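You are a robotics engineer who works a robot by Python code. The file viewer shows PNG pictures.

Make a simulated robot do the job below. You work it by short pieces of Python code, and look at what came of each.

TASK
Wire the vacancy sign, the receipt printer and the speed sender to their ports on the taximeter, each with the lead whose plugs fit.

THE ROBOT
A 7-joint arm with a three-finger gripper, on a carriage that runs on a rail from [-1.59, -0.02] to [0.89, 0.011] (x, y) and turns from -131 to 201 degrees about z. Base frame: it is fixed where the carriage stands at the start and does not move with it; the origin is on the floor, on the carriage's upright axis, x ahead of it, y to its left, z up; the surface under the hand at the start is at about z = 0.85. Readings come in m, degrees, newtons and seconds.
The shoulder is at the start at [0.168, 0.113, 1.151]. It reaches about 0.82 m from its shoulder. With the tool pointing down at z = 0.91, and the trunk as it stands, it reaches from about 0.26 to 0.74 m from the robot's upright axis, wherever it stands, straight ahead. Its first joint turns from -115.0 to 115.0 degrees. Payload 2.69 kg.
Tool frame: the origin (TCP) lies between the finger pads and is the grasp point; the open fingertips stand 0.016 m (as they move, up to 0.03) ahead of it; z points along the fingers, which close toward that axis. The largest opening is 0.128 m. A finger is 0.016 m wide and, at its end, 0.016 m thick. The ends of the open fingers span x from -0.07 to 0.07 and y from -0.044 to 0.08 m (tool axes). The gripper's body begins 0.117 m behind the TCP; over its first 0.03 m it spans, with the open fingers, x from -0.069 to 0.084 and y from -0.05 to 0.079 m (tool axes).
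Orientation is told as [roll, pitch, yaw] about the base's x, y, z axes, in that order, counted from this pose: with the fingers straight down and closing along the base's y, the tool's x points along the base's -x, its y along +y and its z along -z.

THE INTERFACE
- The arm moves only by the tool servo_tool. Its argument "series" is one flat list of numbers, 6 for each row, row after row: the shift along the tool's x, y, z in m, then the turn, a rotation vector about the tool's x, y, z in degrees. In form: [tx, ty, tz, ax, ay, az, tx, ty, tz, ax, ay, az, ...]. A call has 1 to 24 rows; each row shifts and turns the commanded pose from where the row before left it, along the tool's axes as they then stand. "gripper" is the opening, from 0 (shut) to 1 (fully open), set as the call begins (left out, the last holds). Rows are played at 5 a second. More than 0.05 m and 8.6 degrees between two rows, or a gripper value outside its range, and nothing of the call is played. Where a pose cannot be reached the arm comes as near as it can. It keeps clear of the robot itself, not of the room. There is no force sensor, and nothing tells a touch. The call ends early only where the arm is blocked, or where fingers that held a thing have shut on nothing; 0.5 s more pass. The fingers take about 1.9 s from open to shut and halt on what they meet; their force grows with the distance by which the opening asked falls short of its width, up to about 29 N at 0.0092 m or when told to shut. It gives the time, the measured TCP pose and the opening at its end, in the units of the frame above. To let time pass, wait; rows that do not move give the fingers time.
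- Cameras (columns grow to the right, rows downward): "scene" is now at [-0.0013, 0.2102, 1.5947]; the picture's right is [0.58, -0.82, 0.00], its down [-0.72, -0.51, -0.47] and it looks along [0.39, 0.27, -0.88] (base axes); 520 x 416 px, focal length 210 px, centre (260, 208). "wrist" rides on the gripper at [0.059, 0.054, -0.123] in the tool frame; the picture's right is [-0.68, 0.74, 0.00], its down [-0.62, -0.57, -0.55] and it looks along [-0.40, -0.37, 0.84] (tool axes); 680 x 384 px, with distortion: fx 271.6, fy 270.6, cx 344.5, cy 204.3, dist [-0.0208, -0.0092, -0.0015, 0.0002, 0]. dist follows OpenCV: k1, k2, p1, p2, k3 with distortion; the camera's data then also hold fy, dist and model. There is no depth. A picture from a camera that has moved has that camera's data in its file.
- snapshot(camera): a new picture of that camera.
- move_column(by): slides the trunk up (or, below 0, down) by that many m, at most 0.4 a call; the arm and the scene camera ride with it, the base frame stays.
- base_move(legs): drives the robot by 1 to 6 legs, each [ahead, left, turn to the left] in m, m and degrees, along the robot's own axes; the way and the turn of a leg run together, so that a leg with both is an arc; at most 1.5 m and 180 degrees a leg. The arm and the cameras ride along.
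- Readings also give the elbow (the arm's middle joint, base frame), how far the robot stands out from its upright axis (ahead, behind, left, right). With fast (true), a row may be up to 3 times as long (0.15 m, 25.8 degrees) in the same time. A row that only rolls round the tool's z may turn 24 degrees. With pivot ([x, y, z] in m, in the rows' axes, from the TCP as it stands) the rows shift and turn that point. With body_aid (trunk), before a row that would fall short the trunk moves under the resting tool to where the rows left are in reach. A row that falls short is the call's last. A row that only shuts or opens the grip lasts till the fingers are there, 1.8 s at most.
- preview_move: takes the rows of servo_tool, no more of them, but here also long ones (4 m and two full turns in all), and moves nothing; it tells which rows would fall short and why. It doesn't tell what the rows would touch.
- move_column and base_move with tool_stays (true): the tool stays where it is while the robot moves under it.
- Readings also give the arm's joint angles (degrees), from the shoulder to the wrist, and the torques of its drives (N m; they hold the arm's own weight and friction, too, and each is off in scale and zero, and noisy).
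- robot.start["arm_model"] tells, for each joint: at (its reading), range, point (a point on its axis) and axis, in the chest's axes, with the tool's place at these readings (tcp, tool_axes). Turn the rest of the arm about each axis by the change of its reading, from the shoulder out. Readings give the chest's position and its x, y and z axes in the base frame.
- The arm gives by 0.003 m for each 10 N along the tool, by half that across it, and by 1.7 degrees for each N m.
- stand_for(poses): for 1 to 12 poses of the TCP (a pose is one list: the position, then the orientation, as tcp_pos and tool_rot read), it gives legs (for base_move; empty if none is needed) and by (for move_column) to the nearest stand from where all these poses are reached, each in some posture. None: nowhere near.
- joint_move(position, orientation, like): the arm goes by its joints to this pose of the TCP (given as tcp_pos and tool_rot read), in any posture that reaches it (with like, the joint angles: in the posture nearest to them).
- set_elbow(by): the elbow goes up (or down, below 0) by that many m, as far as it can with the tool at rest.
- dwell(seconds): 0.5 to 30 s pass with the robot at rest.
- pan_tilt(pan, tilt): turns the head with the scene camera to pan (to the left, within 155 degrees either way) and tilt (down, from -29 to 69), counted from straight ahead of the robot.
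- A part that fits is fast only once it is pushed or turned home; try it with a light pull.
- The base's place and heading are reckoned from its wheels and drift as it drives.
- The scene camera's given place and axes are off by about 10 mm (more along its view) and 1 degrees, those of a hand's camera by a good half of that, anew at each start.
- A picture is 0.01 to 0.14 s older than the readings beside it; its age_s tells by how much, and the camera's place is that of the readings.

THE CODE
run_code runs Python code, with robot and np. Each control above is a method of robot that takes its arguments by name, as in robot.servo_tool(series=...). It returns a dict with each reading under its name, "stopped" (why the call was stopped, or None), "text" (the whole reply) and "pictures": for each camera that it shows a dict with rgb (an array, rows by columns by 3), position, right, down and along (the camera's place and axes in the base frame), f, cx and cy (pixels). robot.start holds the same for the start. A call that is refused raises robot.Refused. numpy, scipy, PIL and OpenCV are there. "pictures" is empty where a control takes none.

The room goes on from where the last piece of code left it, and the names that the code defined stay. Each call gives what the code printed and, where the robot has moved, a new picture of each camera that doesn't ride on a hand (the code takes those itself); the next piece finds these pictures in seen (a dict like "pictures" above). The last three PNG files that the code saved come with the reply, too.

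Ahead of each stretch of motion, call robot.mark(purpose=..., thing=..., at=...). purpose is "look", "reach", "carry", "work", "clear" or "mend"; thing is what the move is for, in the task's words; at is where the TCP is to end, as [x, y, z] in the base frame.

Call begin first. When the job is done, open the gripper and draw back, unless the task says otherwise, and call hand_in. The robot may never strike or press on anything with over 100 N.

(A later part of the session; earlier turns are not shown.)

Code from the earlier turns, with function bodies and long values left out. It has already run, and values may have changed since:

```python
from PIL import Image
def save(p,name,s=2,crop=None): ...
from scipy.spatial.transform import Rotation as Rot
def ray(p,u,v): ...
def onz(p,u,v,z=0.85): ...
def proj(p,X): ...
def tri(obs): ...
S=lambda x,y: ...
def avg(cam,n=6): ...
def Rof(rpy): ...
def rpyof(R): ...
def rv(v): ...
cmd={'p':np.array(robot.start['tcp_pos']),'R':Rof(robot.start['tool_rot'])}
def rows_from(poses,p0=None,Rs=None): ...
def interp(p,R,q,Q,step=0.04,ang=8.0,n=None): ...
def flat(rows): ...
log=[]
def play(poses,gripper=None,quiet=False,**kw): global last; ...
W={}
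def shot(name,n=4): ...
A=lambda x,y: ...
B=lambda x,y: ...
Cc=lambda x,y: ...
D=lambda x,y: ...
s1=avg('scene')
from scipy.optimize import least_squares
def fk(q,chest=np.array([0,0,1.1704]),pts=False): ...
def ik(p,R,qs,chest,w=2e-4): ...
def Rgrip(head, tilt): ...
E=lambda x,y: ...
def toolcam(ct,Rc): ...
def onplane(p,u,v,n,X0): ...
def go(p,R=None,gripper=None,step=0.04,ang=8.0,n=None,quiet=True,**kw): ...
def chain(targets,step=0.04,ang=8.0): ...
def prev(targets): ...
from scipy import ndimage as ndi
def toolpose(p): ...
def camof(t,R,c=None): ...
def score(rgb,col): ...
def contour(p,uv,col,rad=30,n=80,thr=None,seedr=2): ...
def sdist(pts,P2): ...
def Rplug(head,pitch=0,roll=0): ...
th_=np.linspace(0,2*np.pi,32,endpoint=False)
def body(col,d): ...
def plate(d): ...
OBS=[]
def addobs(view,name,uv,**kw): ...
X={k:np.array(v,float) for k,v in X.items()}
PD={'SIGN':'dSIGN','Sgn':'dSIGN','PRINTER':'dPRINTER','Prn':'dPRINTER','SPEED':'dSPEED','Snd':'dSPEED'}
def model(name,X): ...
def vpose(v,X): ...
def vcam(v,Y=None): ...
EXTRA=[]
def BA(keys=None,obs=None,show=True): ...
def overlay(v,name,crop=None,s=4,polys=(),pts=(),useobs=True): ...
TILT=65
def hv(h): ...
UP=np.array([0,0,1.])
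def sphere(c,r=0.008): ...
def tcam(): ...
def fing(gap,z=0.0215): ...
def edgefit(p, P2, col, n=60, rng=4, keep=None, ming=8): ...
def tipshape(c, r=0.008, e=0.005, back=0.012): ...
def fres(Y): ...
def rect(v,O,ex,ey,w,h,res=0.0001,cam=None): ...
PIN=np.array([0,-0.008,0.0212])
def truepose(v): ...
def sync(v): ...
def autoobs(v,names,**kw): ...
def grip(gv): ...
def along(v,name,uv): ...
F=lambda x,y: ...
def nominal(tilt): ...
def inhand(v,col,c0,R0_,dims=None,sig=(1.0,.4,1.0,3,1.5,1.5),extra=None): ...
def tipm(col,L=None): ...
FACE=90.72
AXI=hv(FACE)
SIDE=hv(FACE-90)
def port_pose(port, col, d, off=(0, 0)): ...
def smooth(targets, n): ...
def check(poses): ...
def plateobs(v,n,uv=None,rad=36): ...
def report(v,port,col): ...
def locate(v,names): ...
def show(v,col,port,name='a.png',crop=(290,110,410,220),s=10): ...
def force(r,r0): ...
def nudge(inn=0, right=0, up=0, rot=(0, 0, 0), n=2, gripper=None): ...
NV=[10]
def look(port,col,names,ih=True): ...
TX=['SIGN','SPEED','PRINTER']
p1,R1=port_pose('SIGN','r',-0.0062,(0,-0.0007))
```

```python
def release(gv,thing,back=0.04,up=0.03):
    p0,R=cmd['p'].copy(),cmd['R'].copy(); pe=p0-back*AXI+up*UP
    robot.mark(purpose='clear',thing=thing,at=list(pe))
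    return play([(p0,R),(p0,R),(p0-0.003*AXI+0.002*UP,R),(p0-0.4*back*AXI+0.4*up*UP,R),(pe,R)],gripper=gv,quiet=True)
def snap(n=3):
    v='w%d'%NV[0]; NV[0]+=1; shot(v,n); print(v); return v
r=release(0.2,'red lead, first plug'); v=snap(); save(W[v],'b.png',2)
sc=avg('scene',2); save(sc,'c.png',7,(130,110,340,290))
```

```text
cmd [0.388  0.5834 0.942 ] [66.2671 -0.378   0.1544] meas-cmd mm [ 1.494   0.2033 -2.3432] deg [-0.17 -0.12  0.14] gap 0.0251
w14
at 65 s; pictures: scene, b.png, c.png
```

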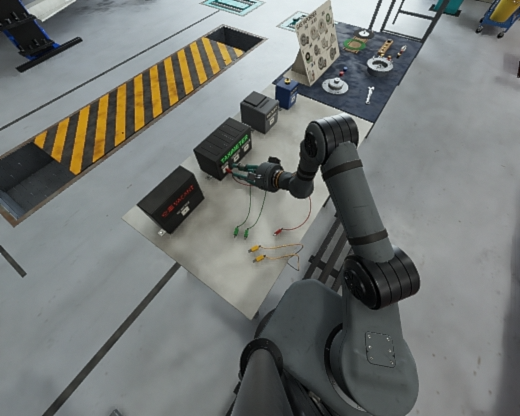

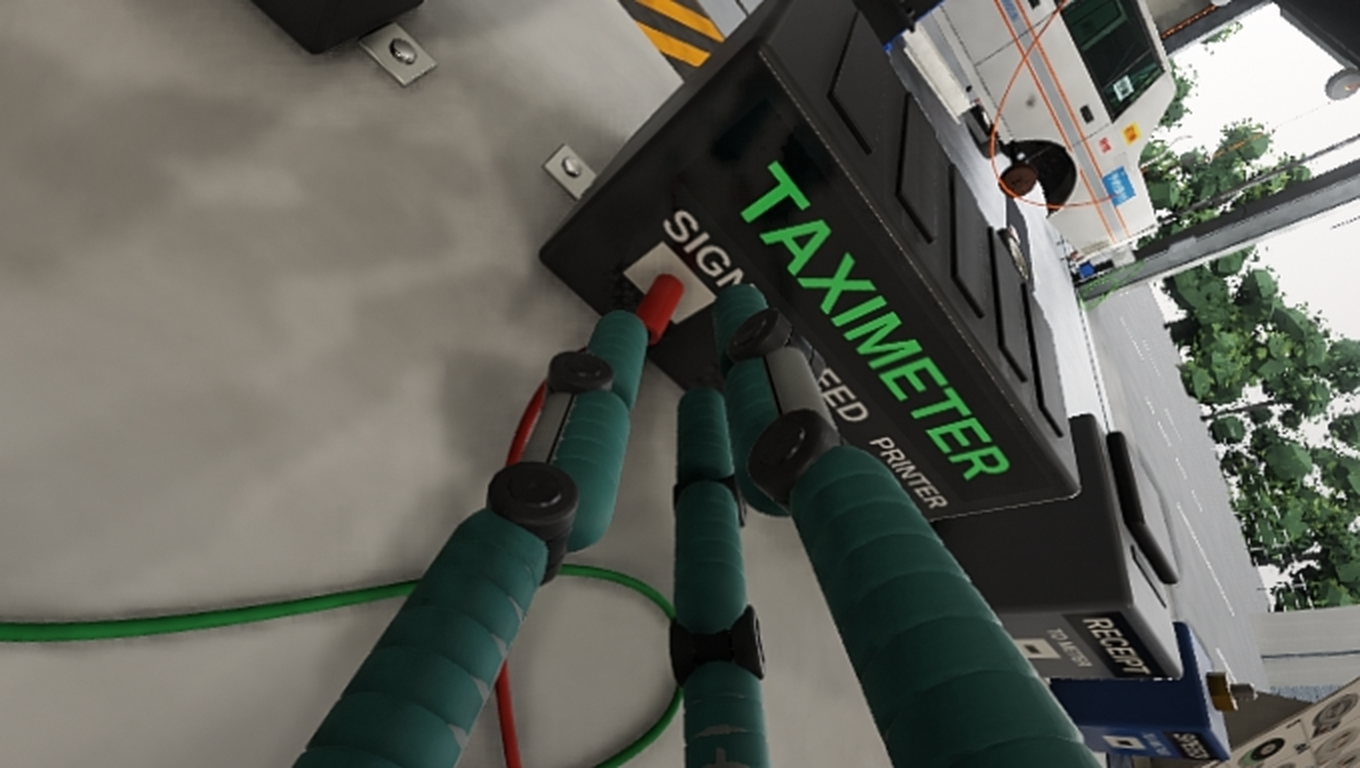

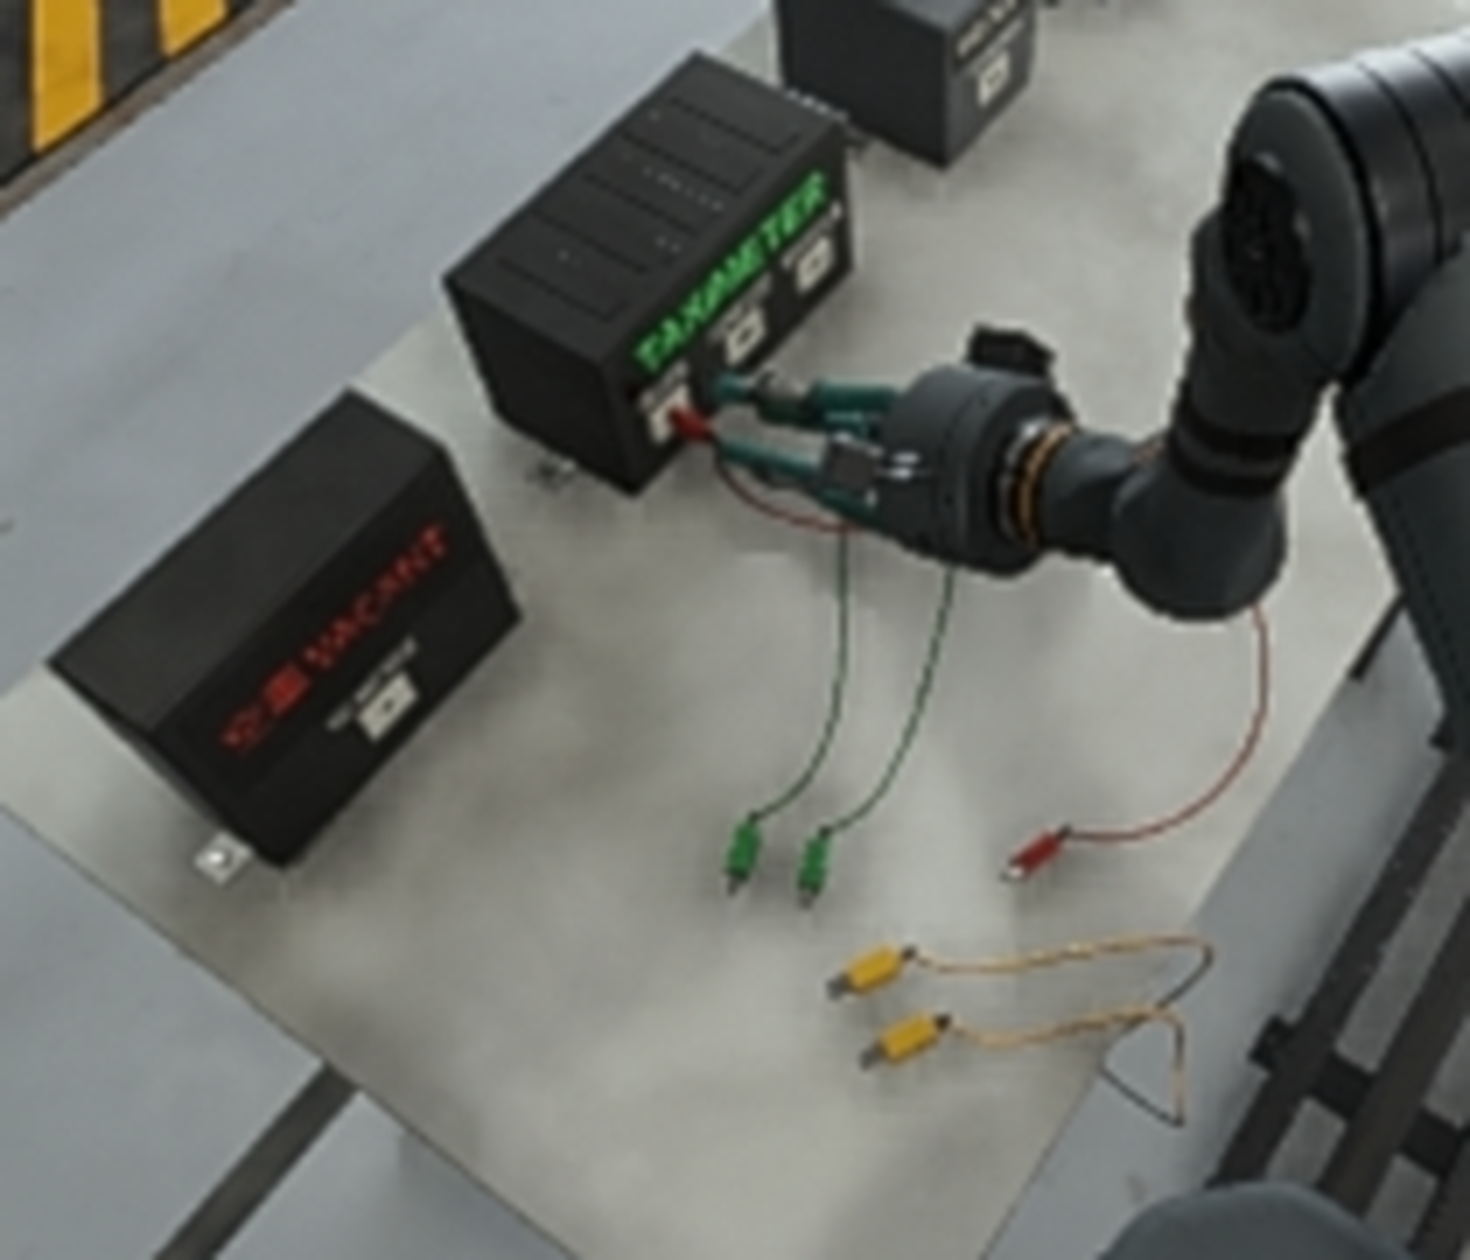

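```python
X['Snd']=np.array([955.,671,895]); plateobs('w14','Snd',(1124/2,744/2)); plateobs('w14','Prn'); plateobs('w14','SIGN'); plateobs('w1','Snd',E(1410,22))
EXTRA.append((['SIGN','Sgn','Prn','Snd','face'],lambda Y:np.array([[(Y[k]-Y['SIGN'])@hv(Y['face'][0]),(Y[k]-Y['SIGN'])[2]] for k in('Sgn','Prn','Snd')]).ravel()/0.7))
BA(show=False)
for k in['cal','table','face','dSIGN','Sgn','SIGN','SPEED','PRINTER','Prn','Snd','r1','g1','g2','y1','y2','dg','dy','v_w14']: print(k,X[k].round(2))
def seated(v,port,col):
    t,R=truepose(v); c=X[port][:3]*1e-3-AXI*(X['d'+col][0]/2e3+0.001)
    c_,R_,pts,poly=inhand(v,col,R.T@(c-t),R.T@Rplug(FACE),sig=(3,.2,.2,1,1,1)); d=(t+R@c_-X[port][:3]*1e-3)*1000
    print(port,'gap between body and plate %.1f mm, right %.1f up %.1f'%(-d@AXI-X['d'+col][0]/2,d@SIDE,d[2])); return pts,poly
pts,poly=seated('w14','SIGN','r')
overlay('w14','a.png',(290,105,380,190),12,polys=[poly],pts=[pts])
def blobs(sc,col,thr=35):
    m=ndi.binary_opening(score(sc['rgb'],col)>thr,np.ones((3,3))); lab,n=ndi.label(m); out=[]
    for i in range(1,n+1):
        yy,xx=np.nonzero(lab==i); w=score(sc['rgb'],col)[yy,xx]; P=np.array([onz(sc,x+.5,y+.5,0.858) for x,y in zip(xx,yy)]); c=np.average(P,0,w)
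        if 0<c[0]<1.1 and .23<c[1]<.64 and len(xx)<120:
            e=np.linalg.eigh(np.cov(P[:,:2].T,aweights=w))[1][:,1]; out.append(((c*1000).round(1),round(np.degrees(np.arctan2(e[1],e[0]))%180),len(xx)))
    return out
for col in 'rgy': print(col,blobs(s1,col),'\n ',blobs(sc,col))
Image.fromarray(np.hstack([rect('w14',X[n]*1e-3,SIDE,UP,.06,.05) for n in('Prn','Snd')])).save('b.png')
```

```text
cal [-2.92 -1.61  2.97 -0.18 -0.3   0.51]
table [850.85]
face [90.69]
dSIGN [32.3  26.22]
Sgn [141.2  662.39 894.4 ]
SIGN [386.72 665.41 894.15]
SPEED [461.94 666.32 894.14]
PRINTER [537.12 667.22 894.16]
Prn [751.22 669.64 894.42]
Snd [961.45 672.32 894.15]
r1 [285.28 332.23 857.21 166.87  -2.94]
g1 [209.58 424.77 859.21 202.61  -0.56]
g2 [194.15 461.79 859.2  202.16  -0.51]
y1 [161.99 329.85 859.3  151.58  -0.02]
y2 [181.19 365.23 859.2  150.9   -0.45]
dg [27.2  11.51 17.52]
dy [26.23 13.25 16.68]
v_w14 [-0.14 -0.49  0.06 -0.01  0.06 -0.16]
inhand d [-1.82  0.22 -0.09  0.03 -0.37 -0.86] +- [0.68 0.11 0.19 1.   0.96 0.69] 50
SIGN gap between body and plate 2.8 mm, right -0.2 up -0.1
r [(array([287. , 364.1, 858. ]), 174, 21), (array([280.4, 324.6, 858. ]), 172, 19), (array([177.2, 358.1, 858. ]), 151, 37), (array([158.1, 323.2, 858. ]), 148, 38)] 
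  [(array([278.2, 324.6, 858. ]), 172, 14), (array([176.5, 358.1, 858. ]), 157, 40), (array([158. , 323.1, 858. ]), 150, 37)]
g [(array([191. , 454.6, 858. ]), 37, 12), (array([204.8, 417.8, 858. ]), 30, 9)] 
  []
y [(array([176.7, 358.2, 858. ]), 152, 43), (array([157.9, 323.1, 858. ]), 155, 44)] 
  [(array([176.6, 358.5, 858. ]), 155, 43), (array([157.8, 323.1, 858. ]), 155, 44)]
at 65 s; pictures: a.png, b.png
```

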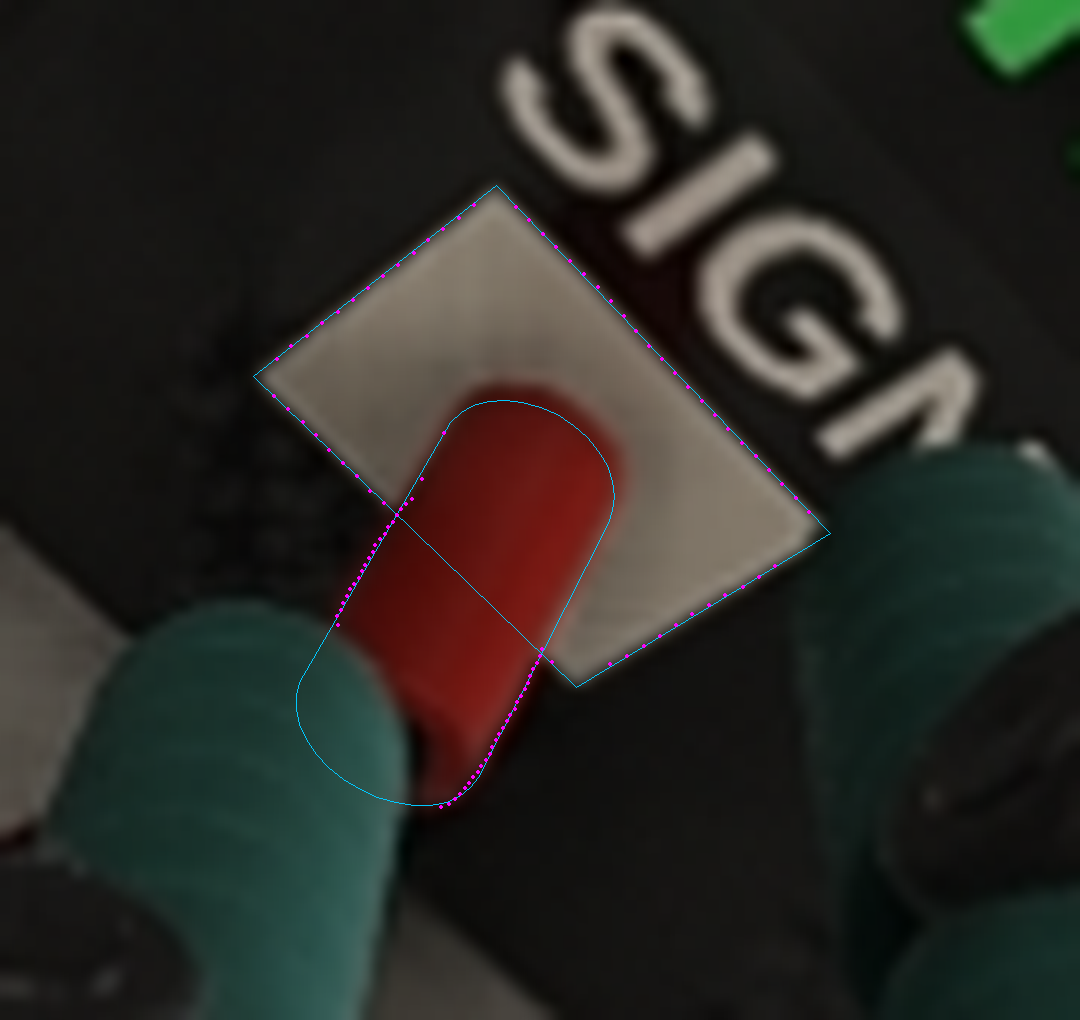

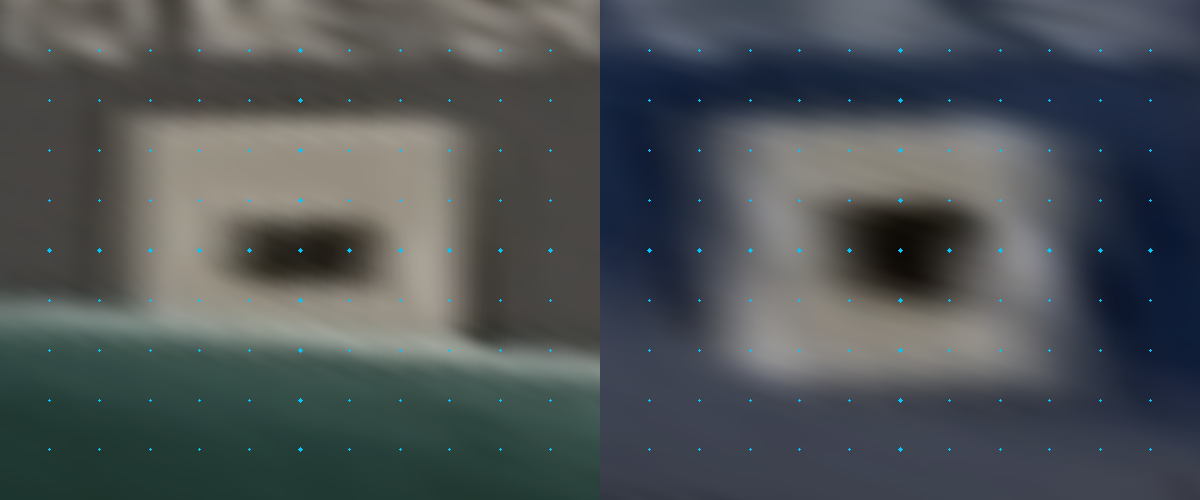

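```python
def plugedges(v,col,P,rng=3,n=150):
    rgb=ndi.gaussian_filter(W[v]['rgb'].astype(float),(.6,.6,0))
    def isf(c): return (c[1]+c[2])/2-c[0]>0.12*c.mean()+1 and c[2]>0.68*c[1]
    def keep(a,nn):
        o=(a+nn*3).astype(int); i=(a-nn*3).astype(int)
        if min(o.min(),i.min())<1 or max(o[0],i[0])>678 or max(o[1],i[1])>382: return False
        oc=rgb[o[1],o[0]]; ic=rgb[i[1],i[0]]
        return score(ic,col)>14 and not isf(oc) and not isf(ic) and score(oc,col)<0.6*score(ic,col)
    return edgefit(W[v],P,col,n=n,rng=rng,keep=keep,ming=4)
def inhand(v,col,c0,R0_,dims=None,sig=(1.0,.4,1.0,3,1.5,1.5),extra=None,quiet=False):
    dims=X['d'+col] if dims is None else dims; Bd=body(col,dims); tc=tcam()
    def pose(x): return c0+R0_@x[:3]*1e-3,R0_@rv(x[3:])
    x=np.zeros(6)
    for it in range(4):
        c,R=pose(x); pts=plugedges(v,col,proj(tc,c+Bd@R.T),rng=3 if it<2 else 2)
        def f(x):
            c,R=pose(x); d=sdist(pts,proj(tc,c+Bd@R.T)); return np.r_[d/(1+(d/.5)**2)**.25/0.9,x/np.array(sig)]
        s=least_squares(f,x); x=s.x
    if not quiet: print('fit d',x.round(2),'+-',np.sqrt(np.diag(np.linalg.inv(s.jac.T@s.jac))).round(2),len(pts),'res',np.median(np.abs(s.fun[:-6])).round(2))
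    c,R=pose(x); return c,R,pts,proj(tc,c+Bd@R.T)
_body=body
def body(col,d):
    if col!='r': return _body(col,d)
    L,D=np.array(d[:2])*1e-3; e=0.0006
    return np.array([[s*x,r*np.cos(t),r*np.sin(t)] for s in(-1,1) for x,r in[(L/2,D/2-e),(L/2-e,D/2)] for t in th_])
for i,(v,n,pts) in enumerate(OBS):
    if n not in PD and v in('w2','w3','w4','w5','w6'): OBS[i]=(v,n,plugedges(v,n[0],proj(vcam(v),model(n,X)),2.5,90))
BA(show=False)
for k in['cal','table','dr','dg','dy','r1','g1','g2','y1','y2','Sgn','SIGN']: print(k,X[k].round(2))
pts,poly=seated('w14','SIGN','r')
overlay('w14','a.png',(290,105,380,190),10,polys=[poly],pts=[pts])
overlay('w4','b.png',(240,0,440,230),5)
```

```text
cal [-2.9  -1.59  3.03 -0.19 -0.3   0.51]
table [850.16]
dr [27.62 12.7  13.  ]
dg [27.05 11.56 17.62]
dy [26.36 13.3  17.52]
r1 [285.4  332.25 856.78 166.91   0.28]
g1 [209.41 424.77 858.81 202.7    0.3 ]
g2 [193.95 461.81 858.74 202.31  -0.13]
y1 [162.02 329.88 858.89 151.06   0.45]
y2 [181.15 365.39 858.87 151.24   0.17]
Sgn [141.17 662.41 894.34]
SIGN [386.72 665.48 894.1 ]
fit d [ 0.14  0.17 -0.07 -0.01 -0.57 -0.72] +- [0.35 0.1  0.19 1.   0.91 0.56] 117 res 0.21
SIGN gap between body and plate 0.9 mm, right -0.2 up -0.1
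at 65 s; pictures: a.png, b.png
```

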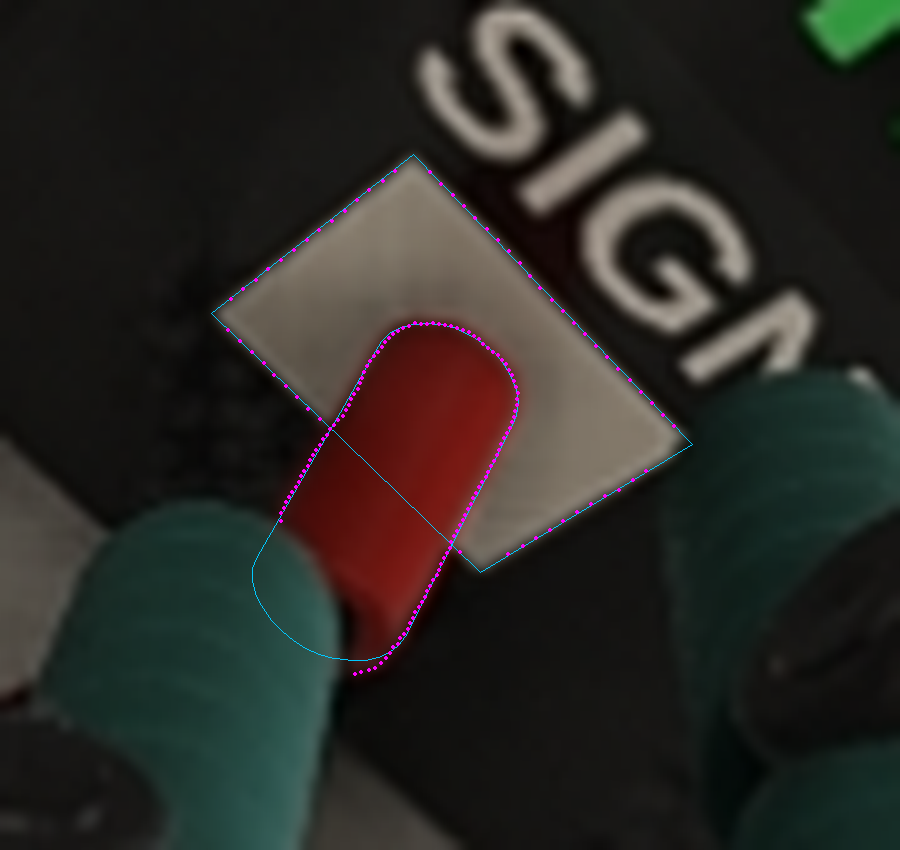

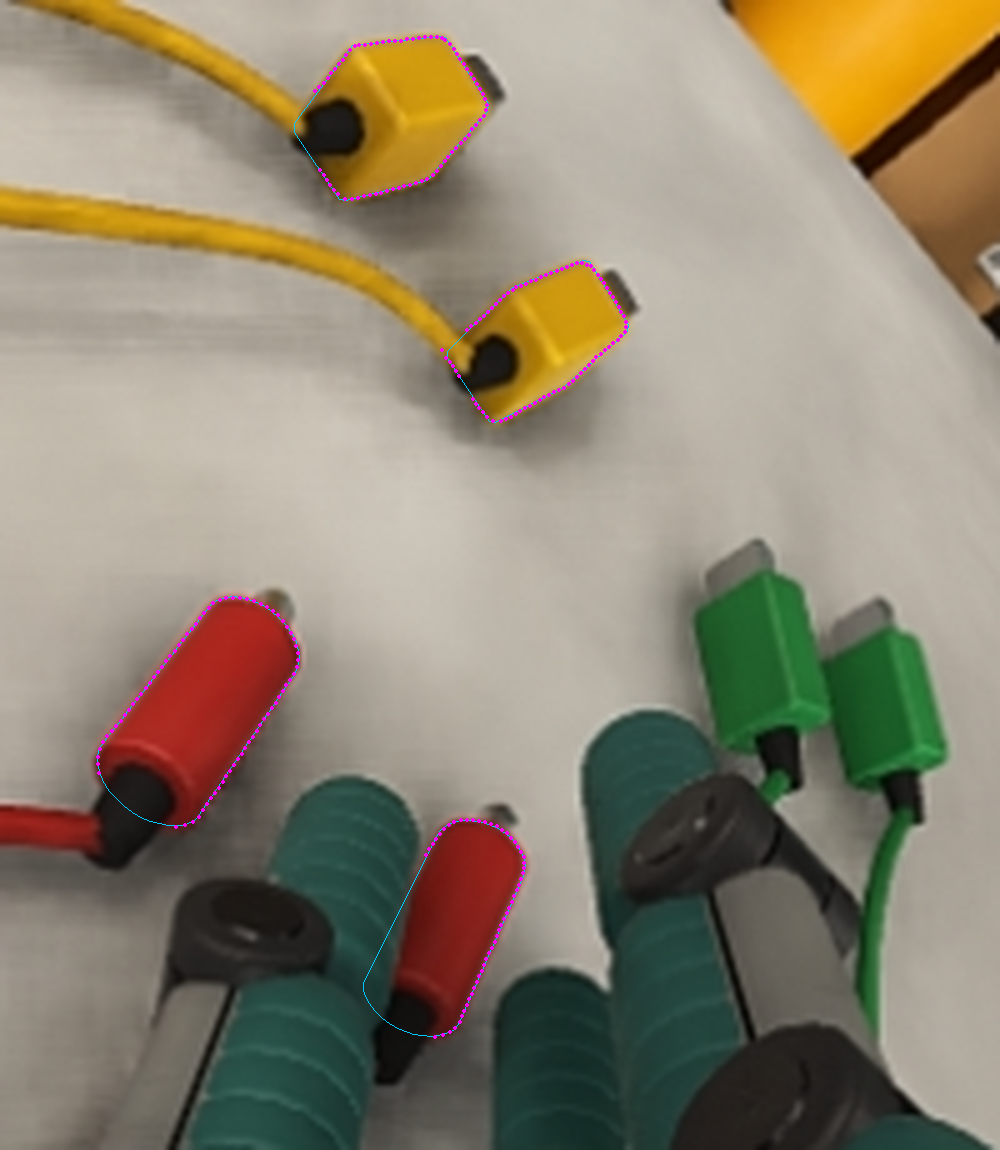

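```python
TAB=0.8502
def ontable(v,col,c,h,flat=False,name=None,quiet=False):
    d=X['d'+col]; hz=(d[1] if (flat or col=='r') else d[2])/2e3
    t,R=truepose(v); c=np.array([c[0],c[1],TAB+hz])
    for sig in[(5,5,.3,1,1,8),(3,3,.3,1,1,5)]:
        c_,R_,pts,poly=inhand(v,col,R.T@(c-t),R.T@Rplug(h),dims=[d[0],d[2],d[1]] if flat else d,sig=sig,quiet=quiet)
        c=t+R@c_; a=(R@R_)[:,0]; h=np.degrees(np.arctan2(a[1],a[0]))%360
    print('plug at',(c*1000).round(1),'heading',round(h,1))
    u=proj(vcam(v),c)[0]; overlay(v,name or 'a.png',(u[0]-70,max(0,u[1]-60),u[0]+70,u[1]+60),8,polys=[poly],pts=[pts],useobs=False)
    return c,h
sync('w14')
h=167; Rg=Rgrip(h,TILT); g=np.array([0.2835,0.3322,TAB+0.0083])-0.0065*hv(h)
poses=smooth([([0.365,0.47,0.95],Rgrip(118,TILT)),(g+0.05*UP-0.012*hv(h)-Rg@PIN,Rg),(g+0.011*UP-Rg@PIN,Rg)],16)
p1,R1=port_pose('Sgn','r',0.02)
check(poses+[(g+0.06*UP-Rg@PIN,Rg),(np.array([0.21,0.46,0.95]),Rgrip(125,TILT)),(p1,R1),port_pose('Sgn','r',-0.02)])
```

```text
every row is in reach
at 65 s; pictures: scene
```

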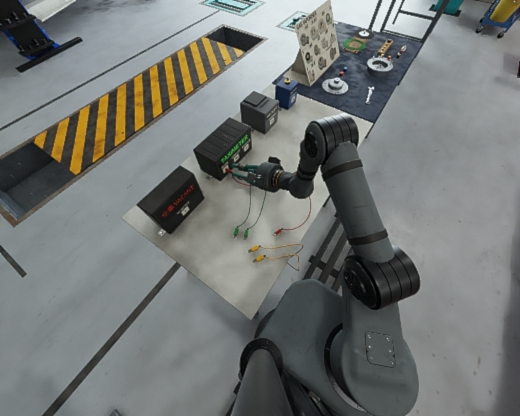

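```python
robot.mark(purpose='reach',thing='red lead, second plug',at=list(g-Rg@PIN))
r=play(poses); v=snap(); save(W[v],'b.png',2)
c,h=ontable(v,'r',[0.2835,0.3322],167)
```

```text
time_s: 69.0
tcp_pos: [0.3064, 0.3275, 0.8825]
tool_rot: [65.2, -0.1, 77.2]
finger_gap: 0.0251
joint angles: [-9.7, -26.0, 77.7, 77.3, 12.8, 99.5, -102.0]
joint torques: [-0.15, -0.71, -15.96, -2.01, 0.64, 1.48, 0.03]
elbow: [0.4502, 0.1953, 1.1973]
joints allow a turn about the tool's z of: [280.0, -70.0]
trunk travel left (down, up): [-0.788, 0.202]
robot x, y, heading: [0.0041, 0.0003, -0.2]
stands out: [1.101, 1.801, 0.371, 0.219]
chest position: [-0.0001, -0.0005, 1.1704]
chest axes: [[1.0, 0.0, 0.0], [0.0, 1.0, 0.0001], [0.0, -0.0001, 1.0]]
head pan, tilt: [35.2, 61.7]
cmd [0.3053 0.3272 0.8857] [65.  0. 77.] meas-cmd mm [ 1.1396  0.3238 -3.21  ] deg [0.14 0.17 0.2 ] gap 0.0251
w15
fit d [-2.17  0.8   0.02 -0.   -0.32 -3.22] +- [0.36 0.17 0.3  1.   0.89 0.63] 84 res 0.11
fit d [-0.05  0.01  0.03  0.01 -0.32 -0.02] +- [0.36 0.16 0.29 1.   0.89 0.63] 84 res 0.11
plug at [285.5 330.9 856.6] heading 163.8
at 69 s; pictures: scene, b.png, a.png
```

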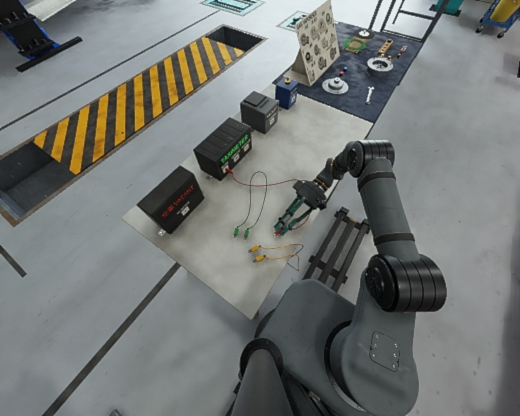

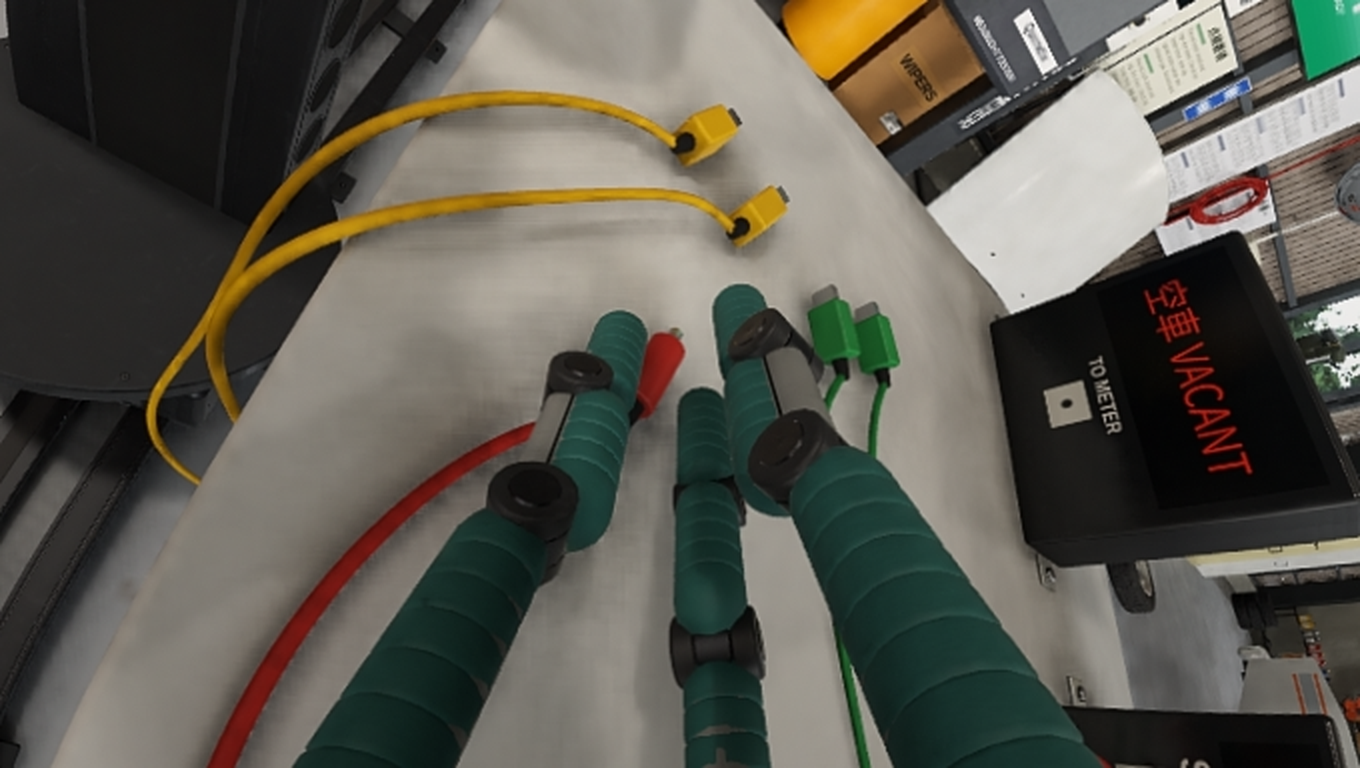

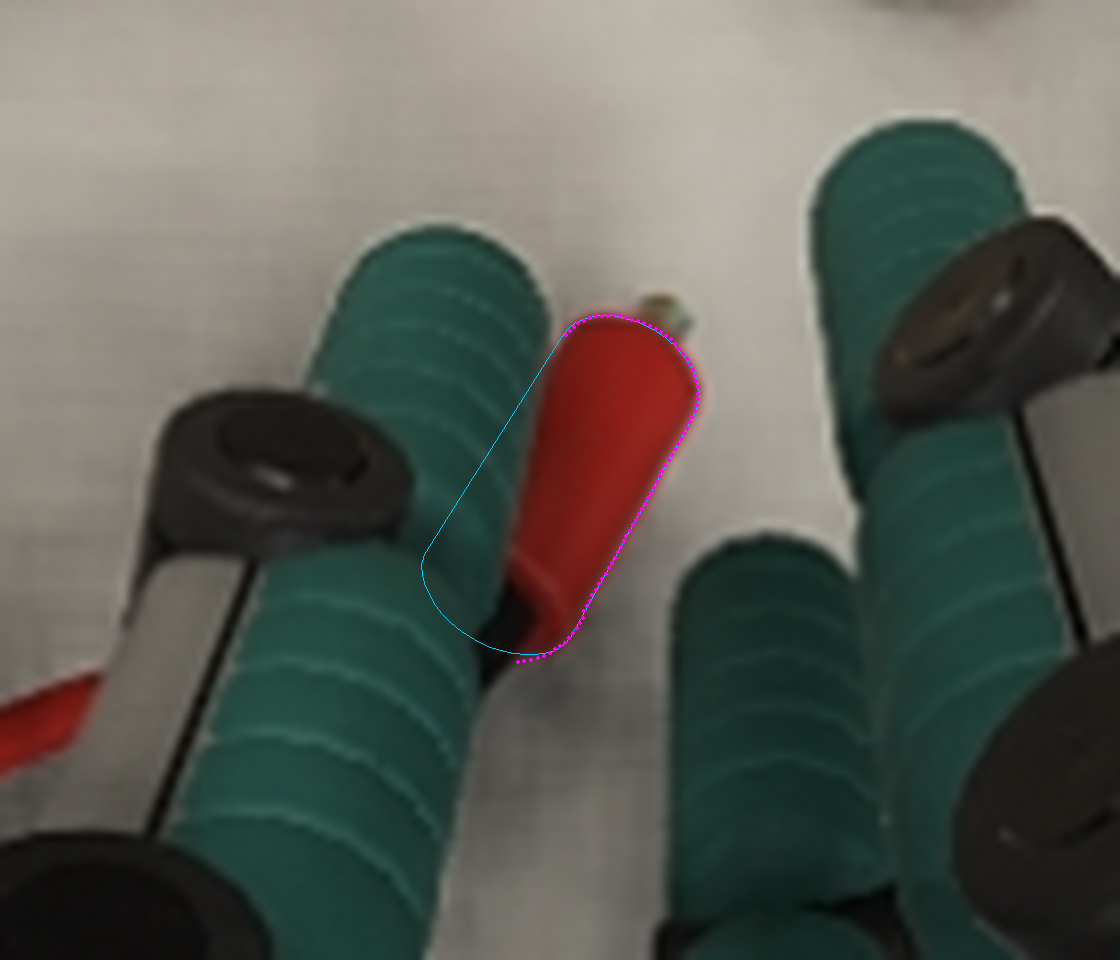

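```python
sync(v)
Rg=Rgrip(h,TILT); g=c-0.0065*hv(h); g[2]=TAB+0.0086
print('move',(g-Rg@PIN-cmd['p'])*1000)
r=go(g-Rg@PIN,Rg,gripper=0.0195/0.128,n=2); r=grip(0); v=snap()
def nominal_in(fw,dz): return PIN+nominal(TILT)@np.array([fw,0,dz]),nominal(TILT)
t,R=truepose(v); c0=R.T@(c-t); print(nominal(65).T@(c0-PIN)); c0[0]=0
Hc,HR,pts,poly=inhand(v,'r',c0,R.T@Rplug(h)); print(nominal(65).T@(Hc-PIN),np.degrees(Rot.from_matrix(nominal(65).T@HR).as_rotvec()))
overlay(v,'a.png',(290,110,410,220),8,polys=[poly],pts=[pts],useobs=False)
```

```text
move [-0.0465 -2.2678 -7.9985]
cmd [0.3069 0.3247 0.875 ] [65.      0.     73.7512] meas-cmd mm [-1.8206 -0.1556  2.29  ] deg [-0.22 -0.04 -0.05] gap 0.0191
cmd [0.3069 0.3247 0.875 ] [65.      0.     73.7512] meas-cmd mm [-1.7206 -0.2556  2.09  ] deg [-0.22 -0.04 -0.05] gap 0.0158
w16
[ 0.0058 -0.0007 -0.0037]
fit d [ 0.21  0.07 -0.01  0.12 -0.52 -0.71] +- [0.53 0.28 0.52 2.95 1.38 0.81] 50 res 0.11
[ 0.006   0.0001 -0.0037] [-0.06   -0.6223 -0.6542]
at 77 s; pictures: scene, a.png
```

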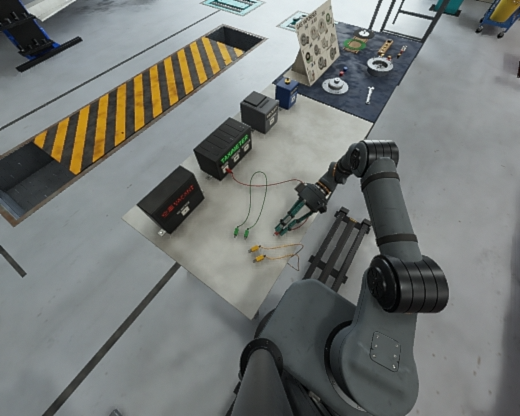

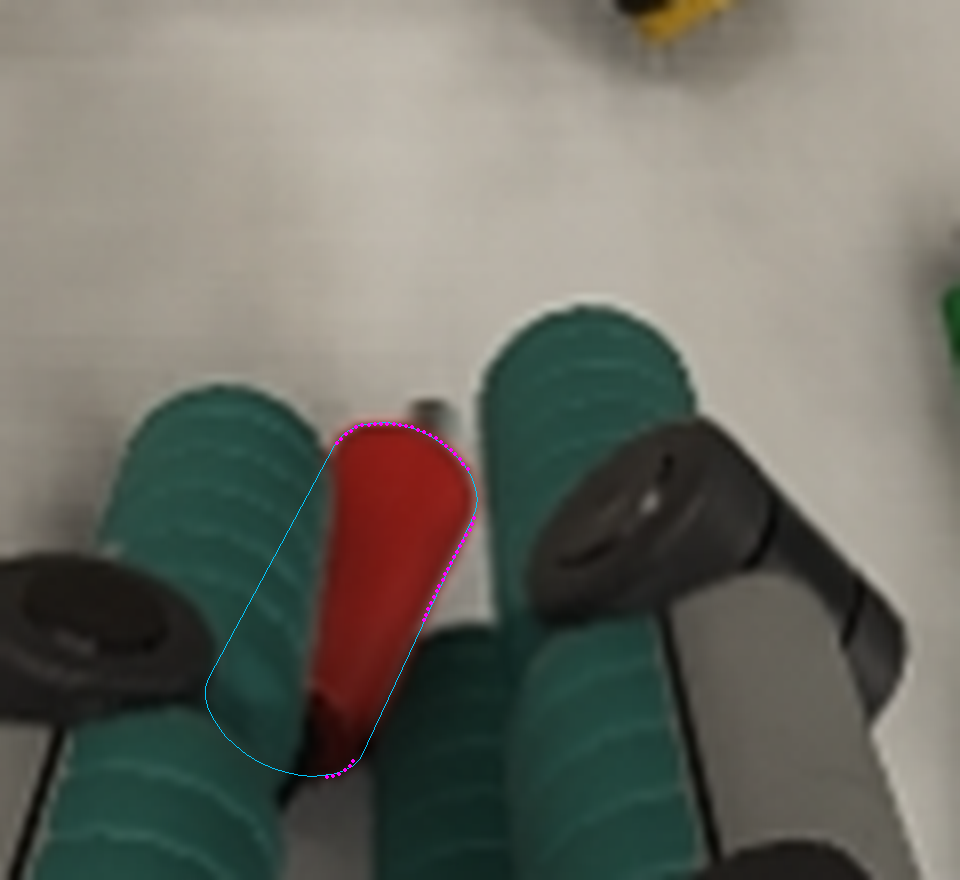

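```python
print([l[1]['joint torques'] for l in log[-3:]])
sync(v)
p1,R1=port_pose('Sgn','r',0.014)
robot.mark(purpose='carry',thing='red lead, second plug, to the vacancy sign',at=list(p1))
poses=smooth([(cmd['p']+0.035*UP,Rg),([0.305,0.46,0.96],Rgrip(135,TILT)),([0.21,0.565,0.94],Rgrip(104,TILT)),(p1-0.015*AXI,R1),(p1,R1)],20)
if check(poses):
    r=play(poses); rfree=r; v=snap(); save(W[v],'b.png',2)
    locate(v,['Sgn']); Hc,HR,pts,poly=inhand(v,'r',Hc,HR); report(v,'Sgn','r'); show(v,'r','Sgn')
```

```text
[[-0.15, -0.71, -15.96, -2.01, 0.64, 1.48, 0.03], [-0.17, 0.09, -15.37, -2.25, 0.24, 0.84, 0.01], [-0.33, -0.05, -15.61, -1.95, 0.5, 1.57, -0.01]]
every row is in reach
time_s: 83.1
tcp_pos: [0.1436, 0.6044, 0.9153]
tool_rot: [64.6, 0.1, 1.4]
finger_gap: 0.0158
joint angles: [-45.5, -49.6, 63.1, 133.2, 153.8, 97.0, -118.3]
joint torques: [0.04, -0.3, -14.42, -1.03, -0.07, 1.43, -0.01]
elbow: [0.1491, 0.3827, 1.2695]
joints allow a turn about the tool's z of: [300.0, -60.0]
trunk travel left (down, up): [-0.788, 0.202]
robot x, y, heading: [0.0041, 0.0003, -0.2]
stands out: [1.101, 1.801, 0.64, 0.219]
chest position: [-0.0001, -0.0002, 1.1724]
chest axes: [[1.0, 0.0, -0.0001], [0.0, 1.0, 0.0], [0.0001, 0.0, 1.0]]
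head pan, tilt: [35.2, 61.7]
cmd [0.1423 0.6033 0.9145] [64.3781  0.0636  1.3738] meas-cmd mm [1.3444 1.0947 0.8393] deg [0.22 0.04 0.03] gap 0.0158
w17
v [-1.24  0.42  0.24  0.01  0.02  0.05] [('Sgn', 42, 0.06)]
fit d [ 0.16 -0.    0.28 -0.19 -0.22 -0.38] +- [0.59 0.27 0.52 2.97 1.34 0.8 ] 68 res 0.11
tip rel port: right -0.82 up 1.46 in -12.76 ang [-0.15 -0.47 -0.3 ]
at 86 s; pictures: scene, b.png, a.png
```

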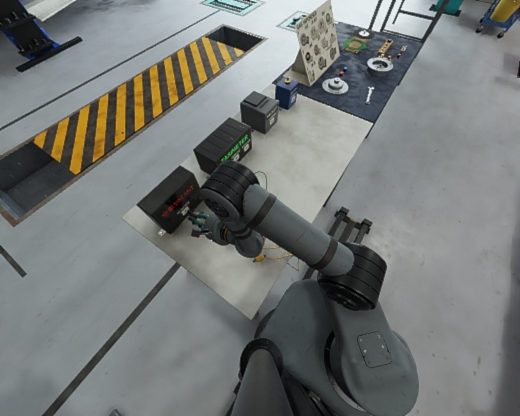

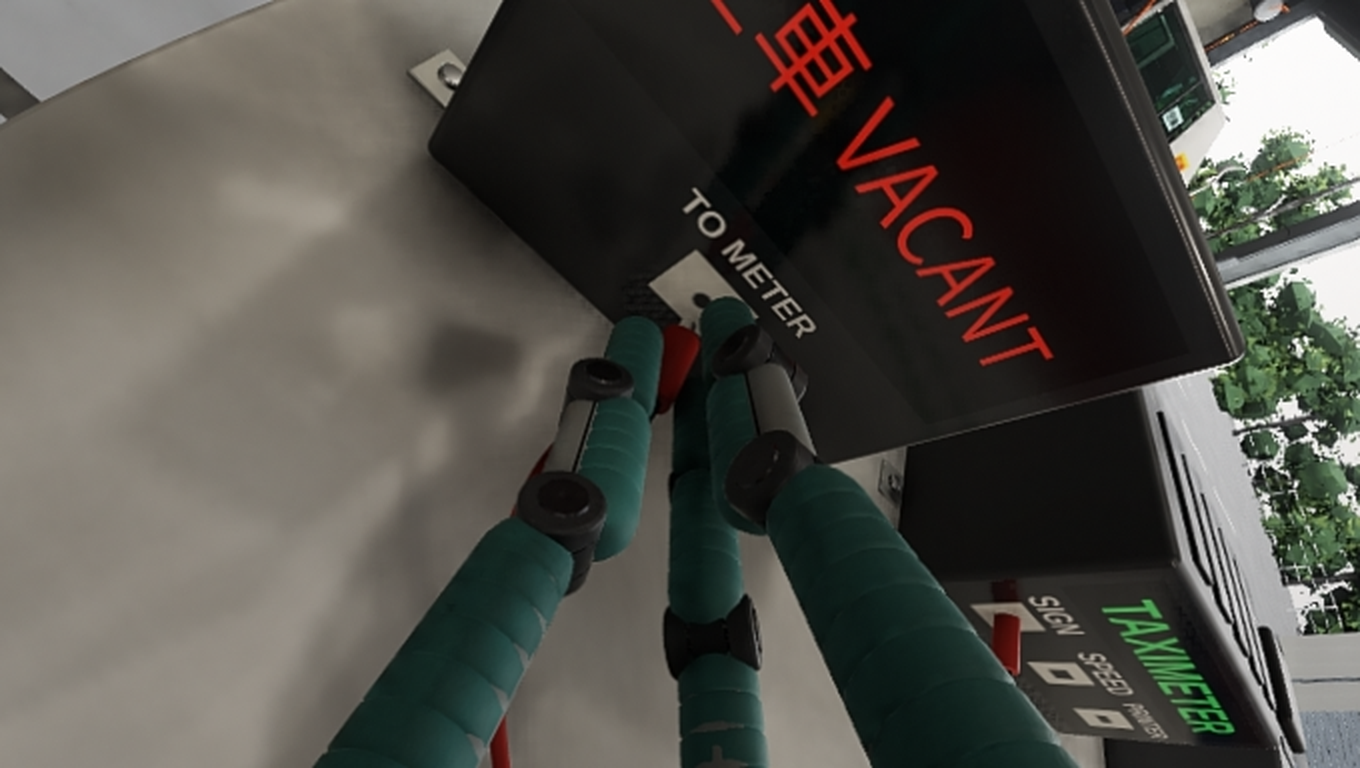

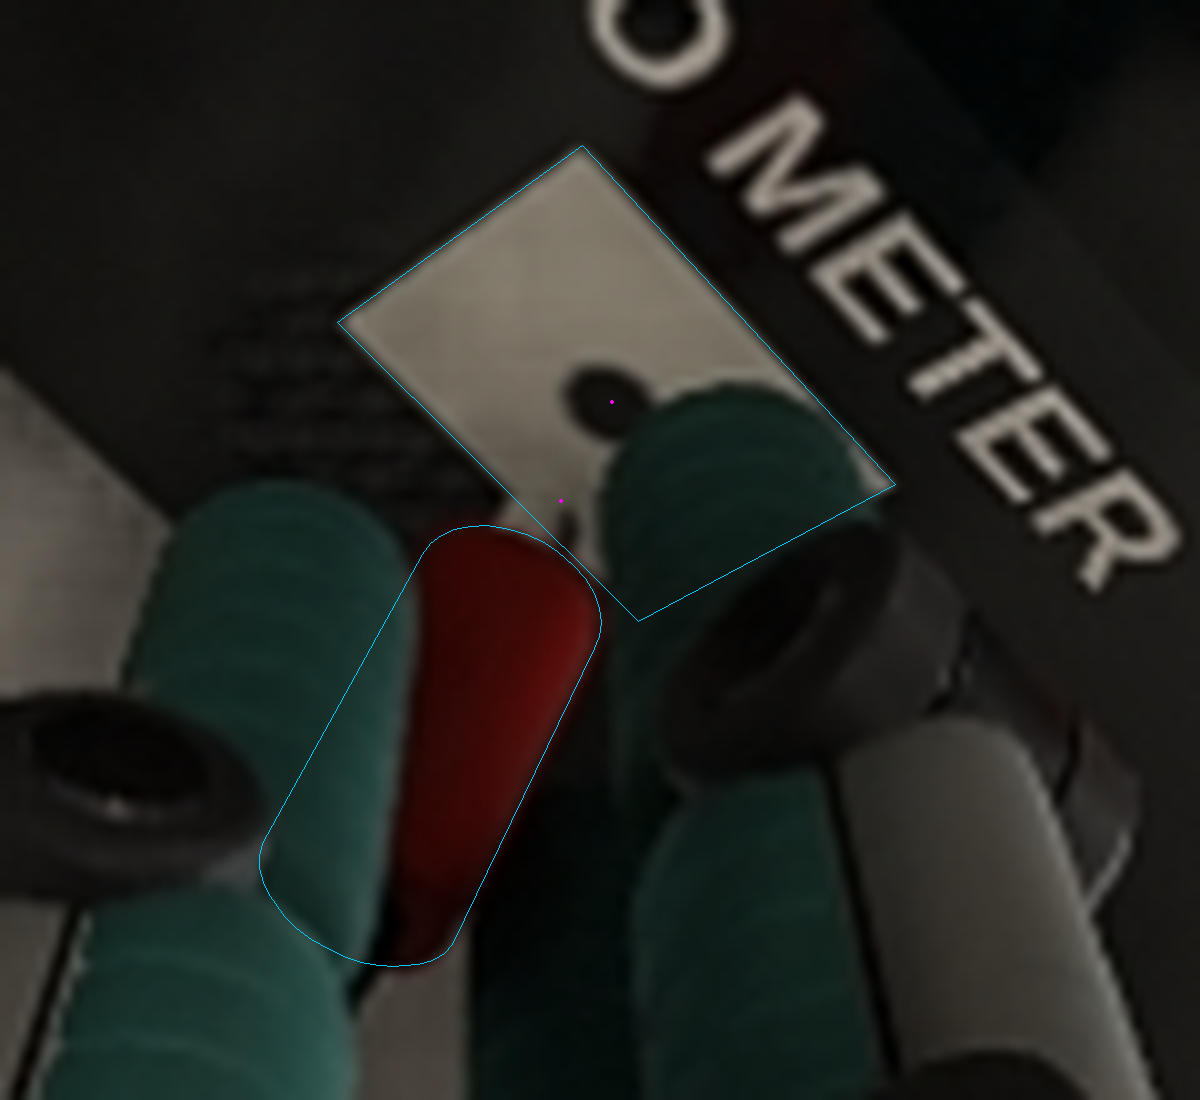

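```python
plateobs(v,'SPEED'); plateobs(v,'PRINTER')
BA(['Sgn','v_'+v],[o for o in OBS if o[0]==v or o[1]=='Sgn'],show=False); print(X['Sgn'],X['v_'+v]); report(v,'Sgn','r')
sync(v); p1,R1=port_pose('Sgn','r',0.002)
r=go(p1,R1,n=3); rfree=r; v=look('Sgn','r',['Sgn','SPEED','PRINTER'])
```

```text
[141.3202 662.2162 894.4126] [-1.1019  0.3135  0.2324  0.0102  0.0327  0.0152]
tip rel port: right -0.81 up 1.38 in -12.68 ang [-0.13 -0.47 -0.33]
cmd [0.1425 0.615  0.9143] [64.1657  0.2576  1.7562] meas-cmd mm [-0.3657 -0.234   1.2646] deg [ 0.05 -0.56 -0.26] gap 0.0158
force by hand: right 0.0 up 0.0 in 0.0 [0. 0. 0. 0. 0. 0. 0.]
v [-0.25 -0.23 -0.05 -0.    0.03 -0.06] [('Sgn', 30, 0.05), ('SPEED', 64, 0.09), ('PRINTER', 62, 0.09)]
tip rel port: right -0.70 up 0.74 in -2.85 ang [-0.45 -0.04 -0.33]
fit d [-0.13  0.02  0.    0.04 -0.65  0.04] +- [0.79 0.37 0.76 2.96 2.27 1.06] 70 res 0.11
seen plug tip: right -0.74 up 1.01 in -2.99 [-0.41 -0.69 -0.28]
w18
at 91 s; pictures: scene, a.png
```

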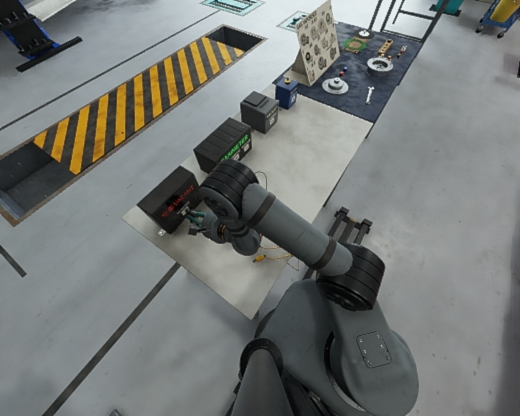

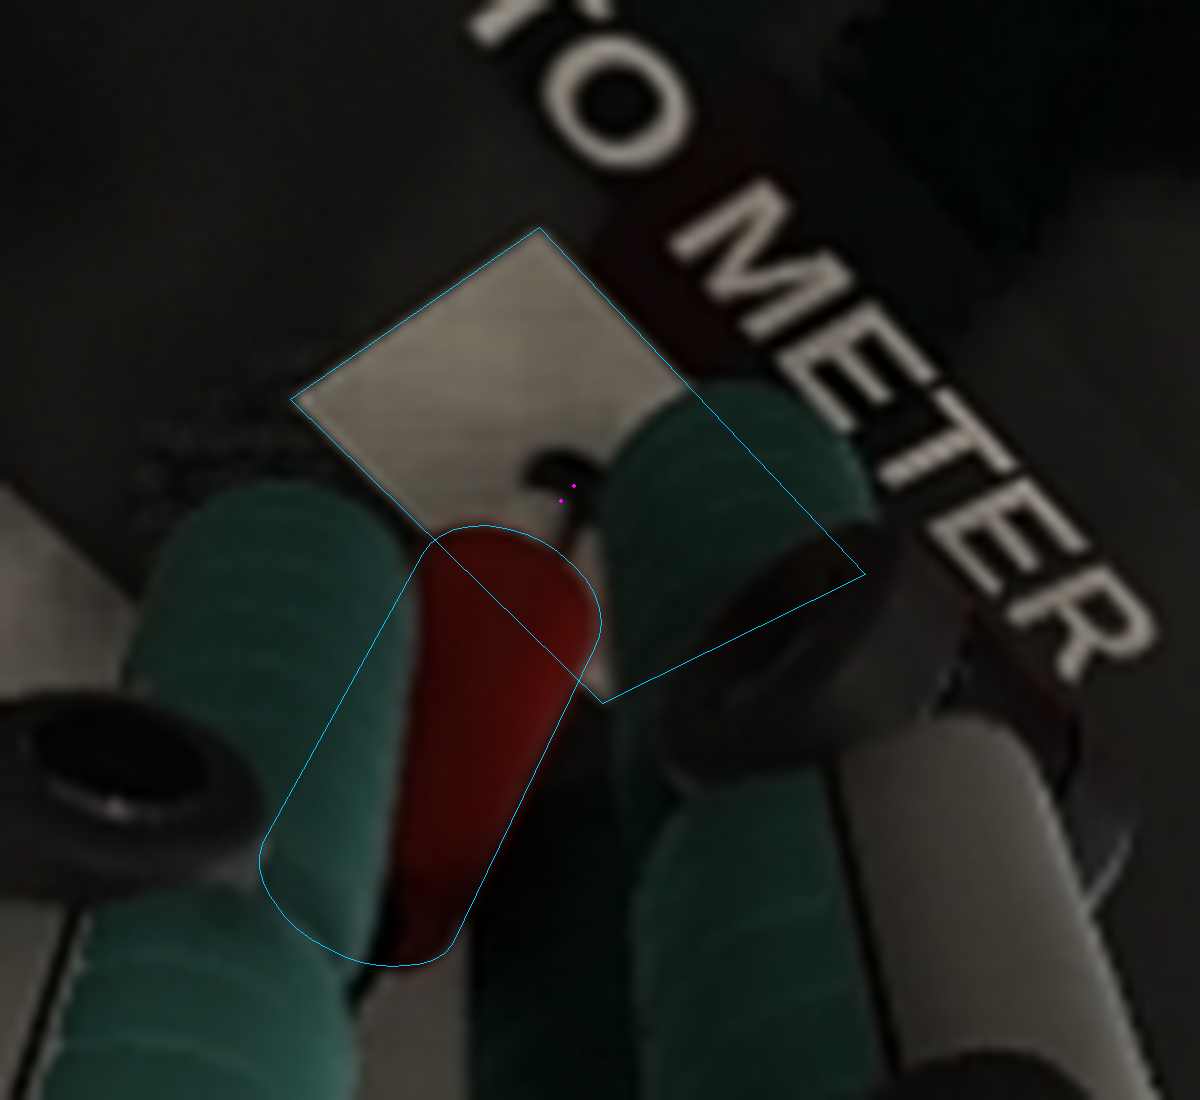

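```python
def ppose(port,col,inn,right=0,up=0,pitch=0):
    # mm and degrees; pitch raises the plug's nose, about its front
    p,R=port_pose(port,col,-inn*1e-3,(right*1e-3,up*1e-3)); pv=Hc+HR[:,0]*0.013
    Q=rv(SIDE*pitch)@R; return p+R@pv-Q@pv,Q
sync(v)
prof=[(-1.5,0,0,0),(1,0,0,0),(4,0,0.2,.1),(8,0,1.4,.4),(12,0,2.6,.7),(16,0,3.6,1),(19,0,4.1,1.2),(22,0,4.5,1.3)]
robot.mark(purpose='work',thing="red lead, second plug, into the vacancy sign's port",at=list(ppose('Sgn','r',9)[0]))
r=play([ppose('Sgn','r',*a) for a in prof],quiet=True); v=look('Sgn','r',['Sgn','SPEED','PRINTER'])
```

```text
cmd [0.1422 0.6386 0.918 ] [65.4655  0.2341  1.7618] meas-cmd mm [  1.4303 -12.1891  -2.4431] deg [-1.68  0.31  0.65] gap 0.0158
force by hand: right -0.2 up 1.8 in 25.1 [ -2.07   0.41  -8.39 -10.07   0.18   3.24  -0.02]
v [-0.44  0.19  0.31  0.   -0.05 -0.02] [('Sgn', 16, 0.02), ('SPEED', 47, 0.1), ('PRINTER', 22, 0.08)]
tip rel port: right -0.21 up 1.43 in 9.52 ang [0.24 0.35 0.6 ]
fit d [-0.26 -0.   -0.12 -0.03  0.4   0.08] +- [0.81 0.38 0.76 2.96 2.46 1.13] 61 res 0.12
seen plug tip: right -0.24 up 1.14 in 9.26 [0.21 0.75 0.68]
w19
at 96 s; pictures: scene, a.png
```

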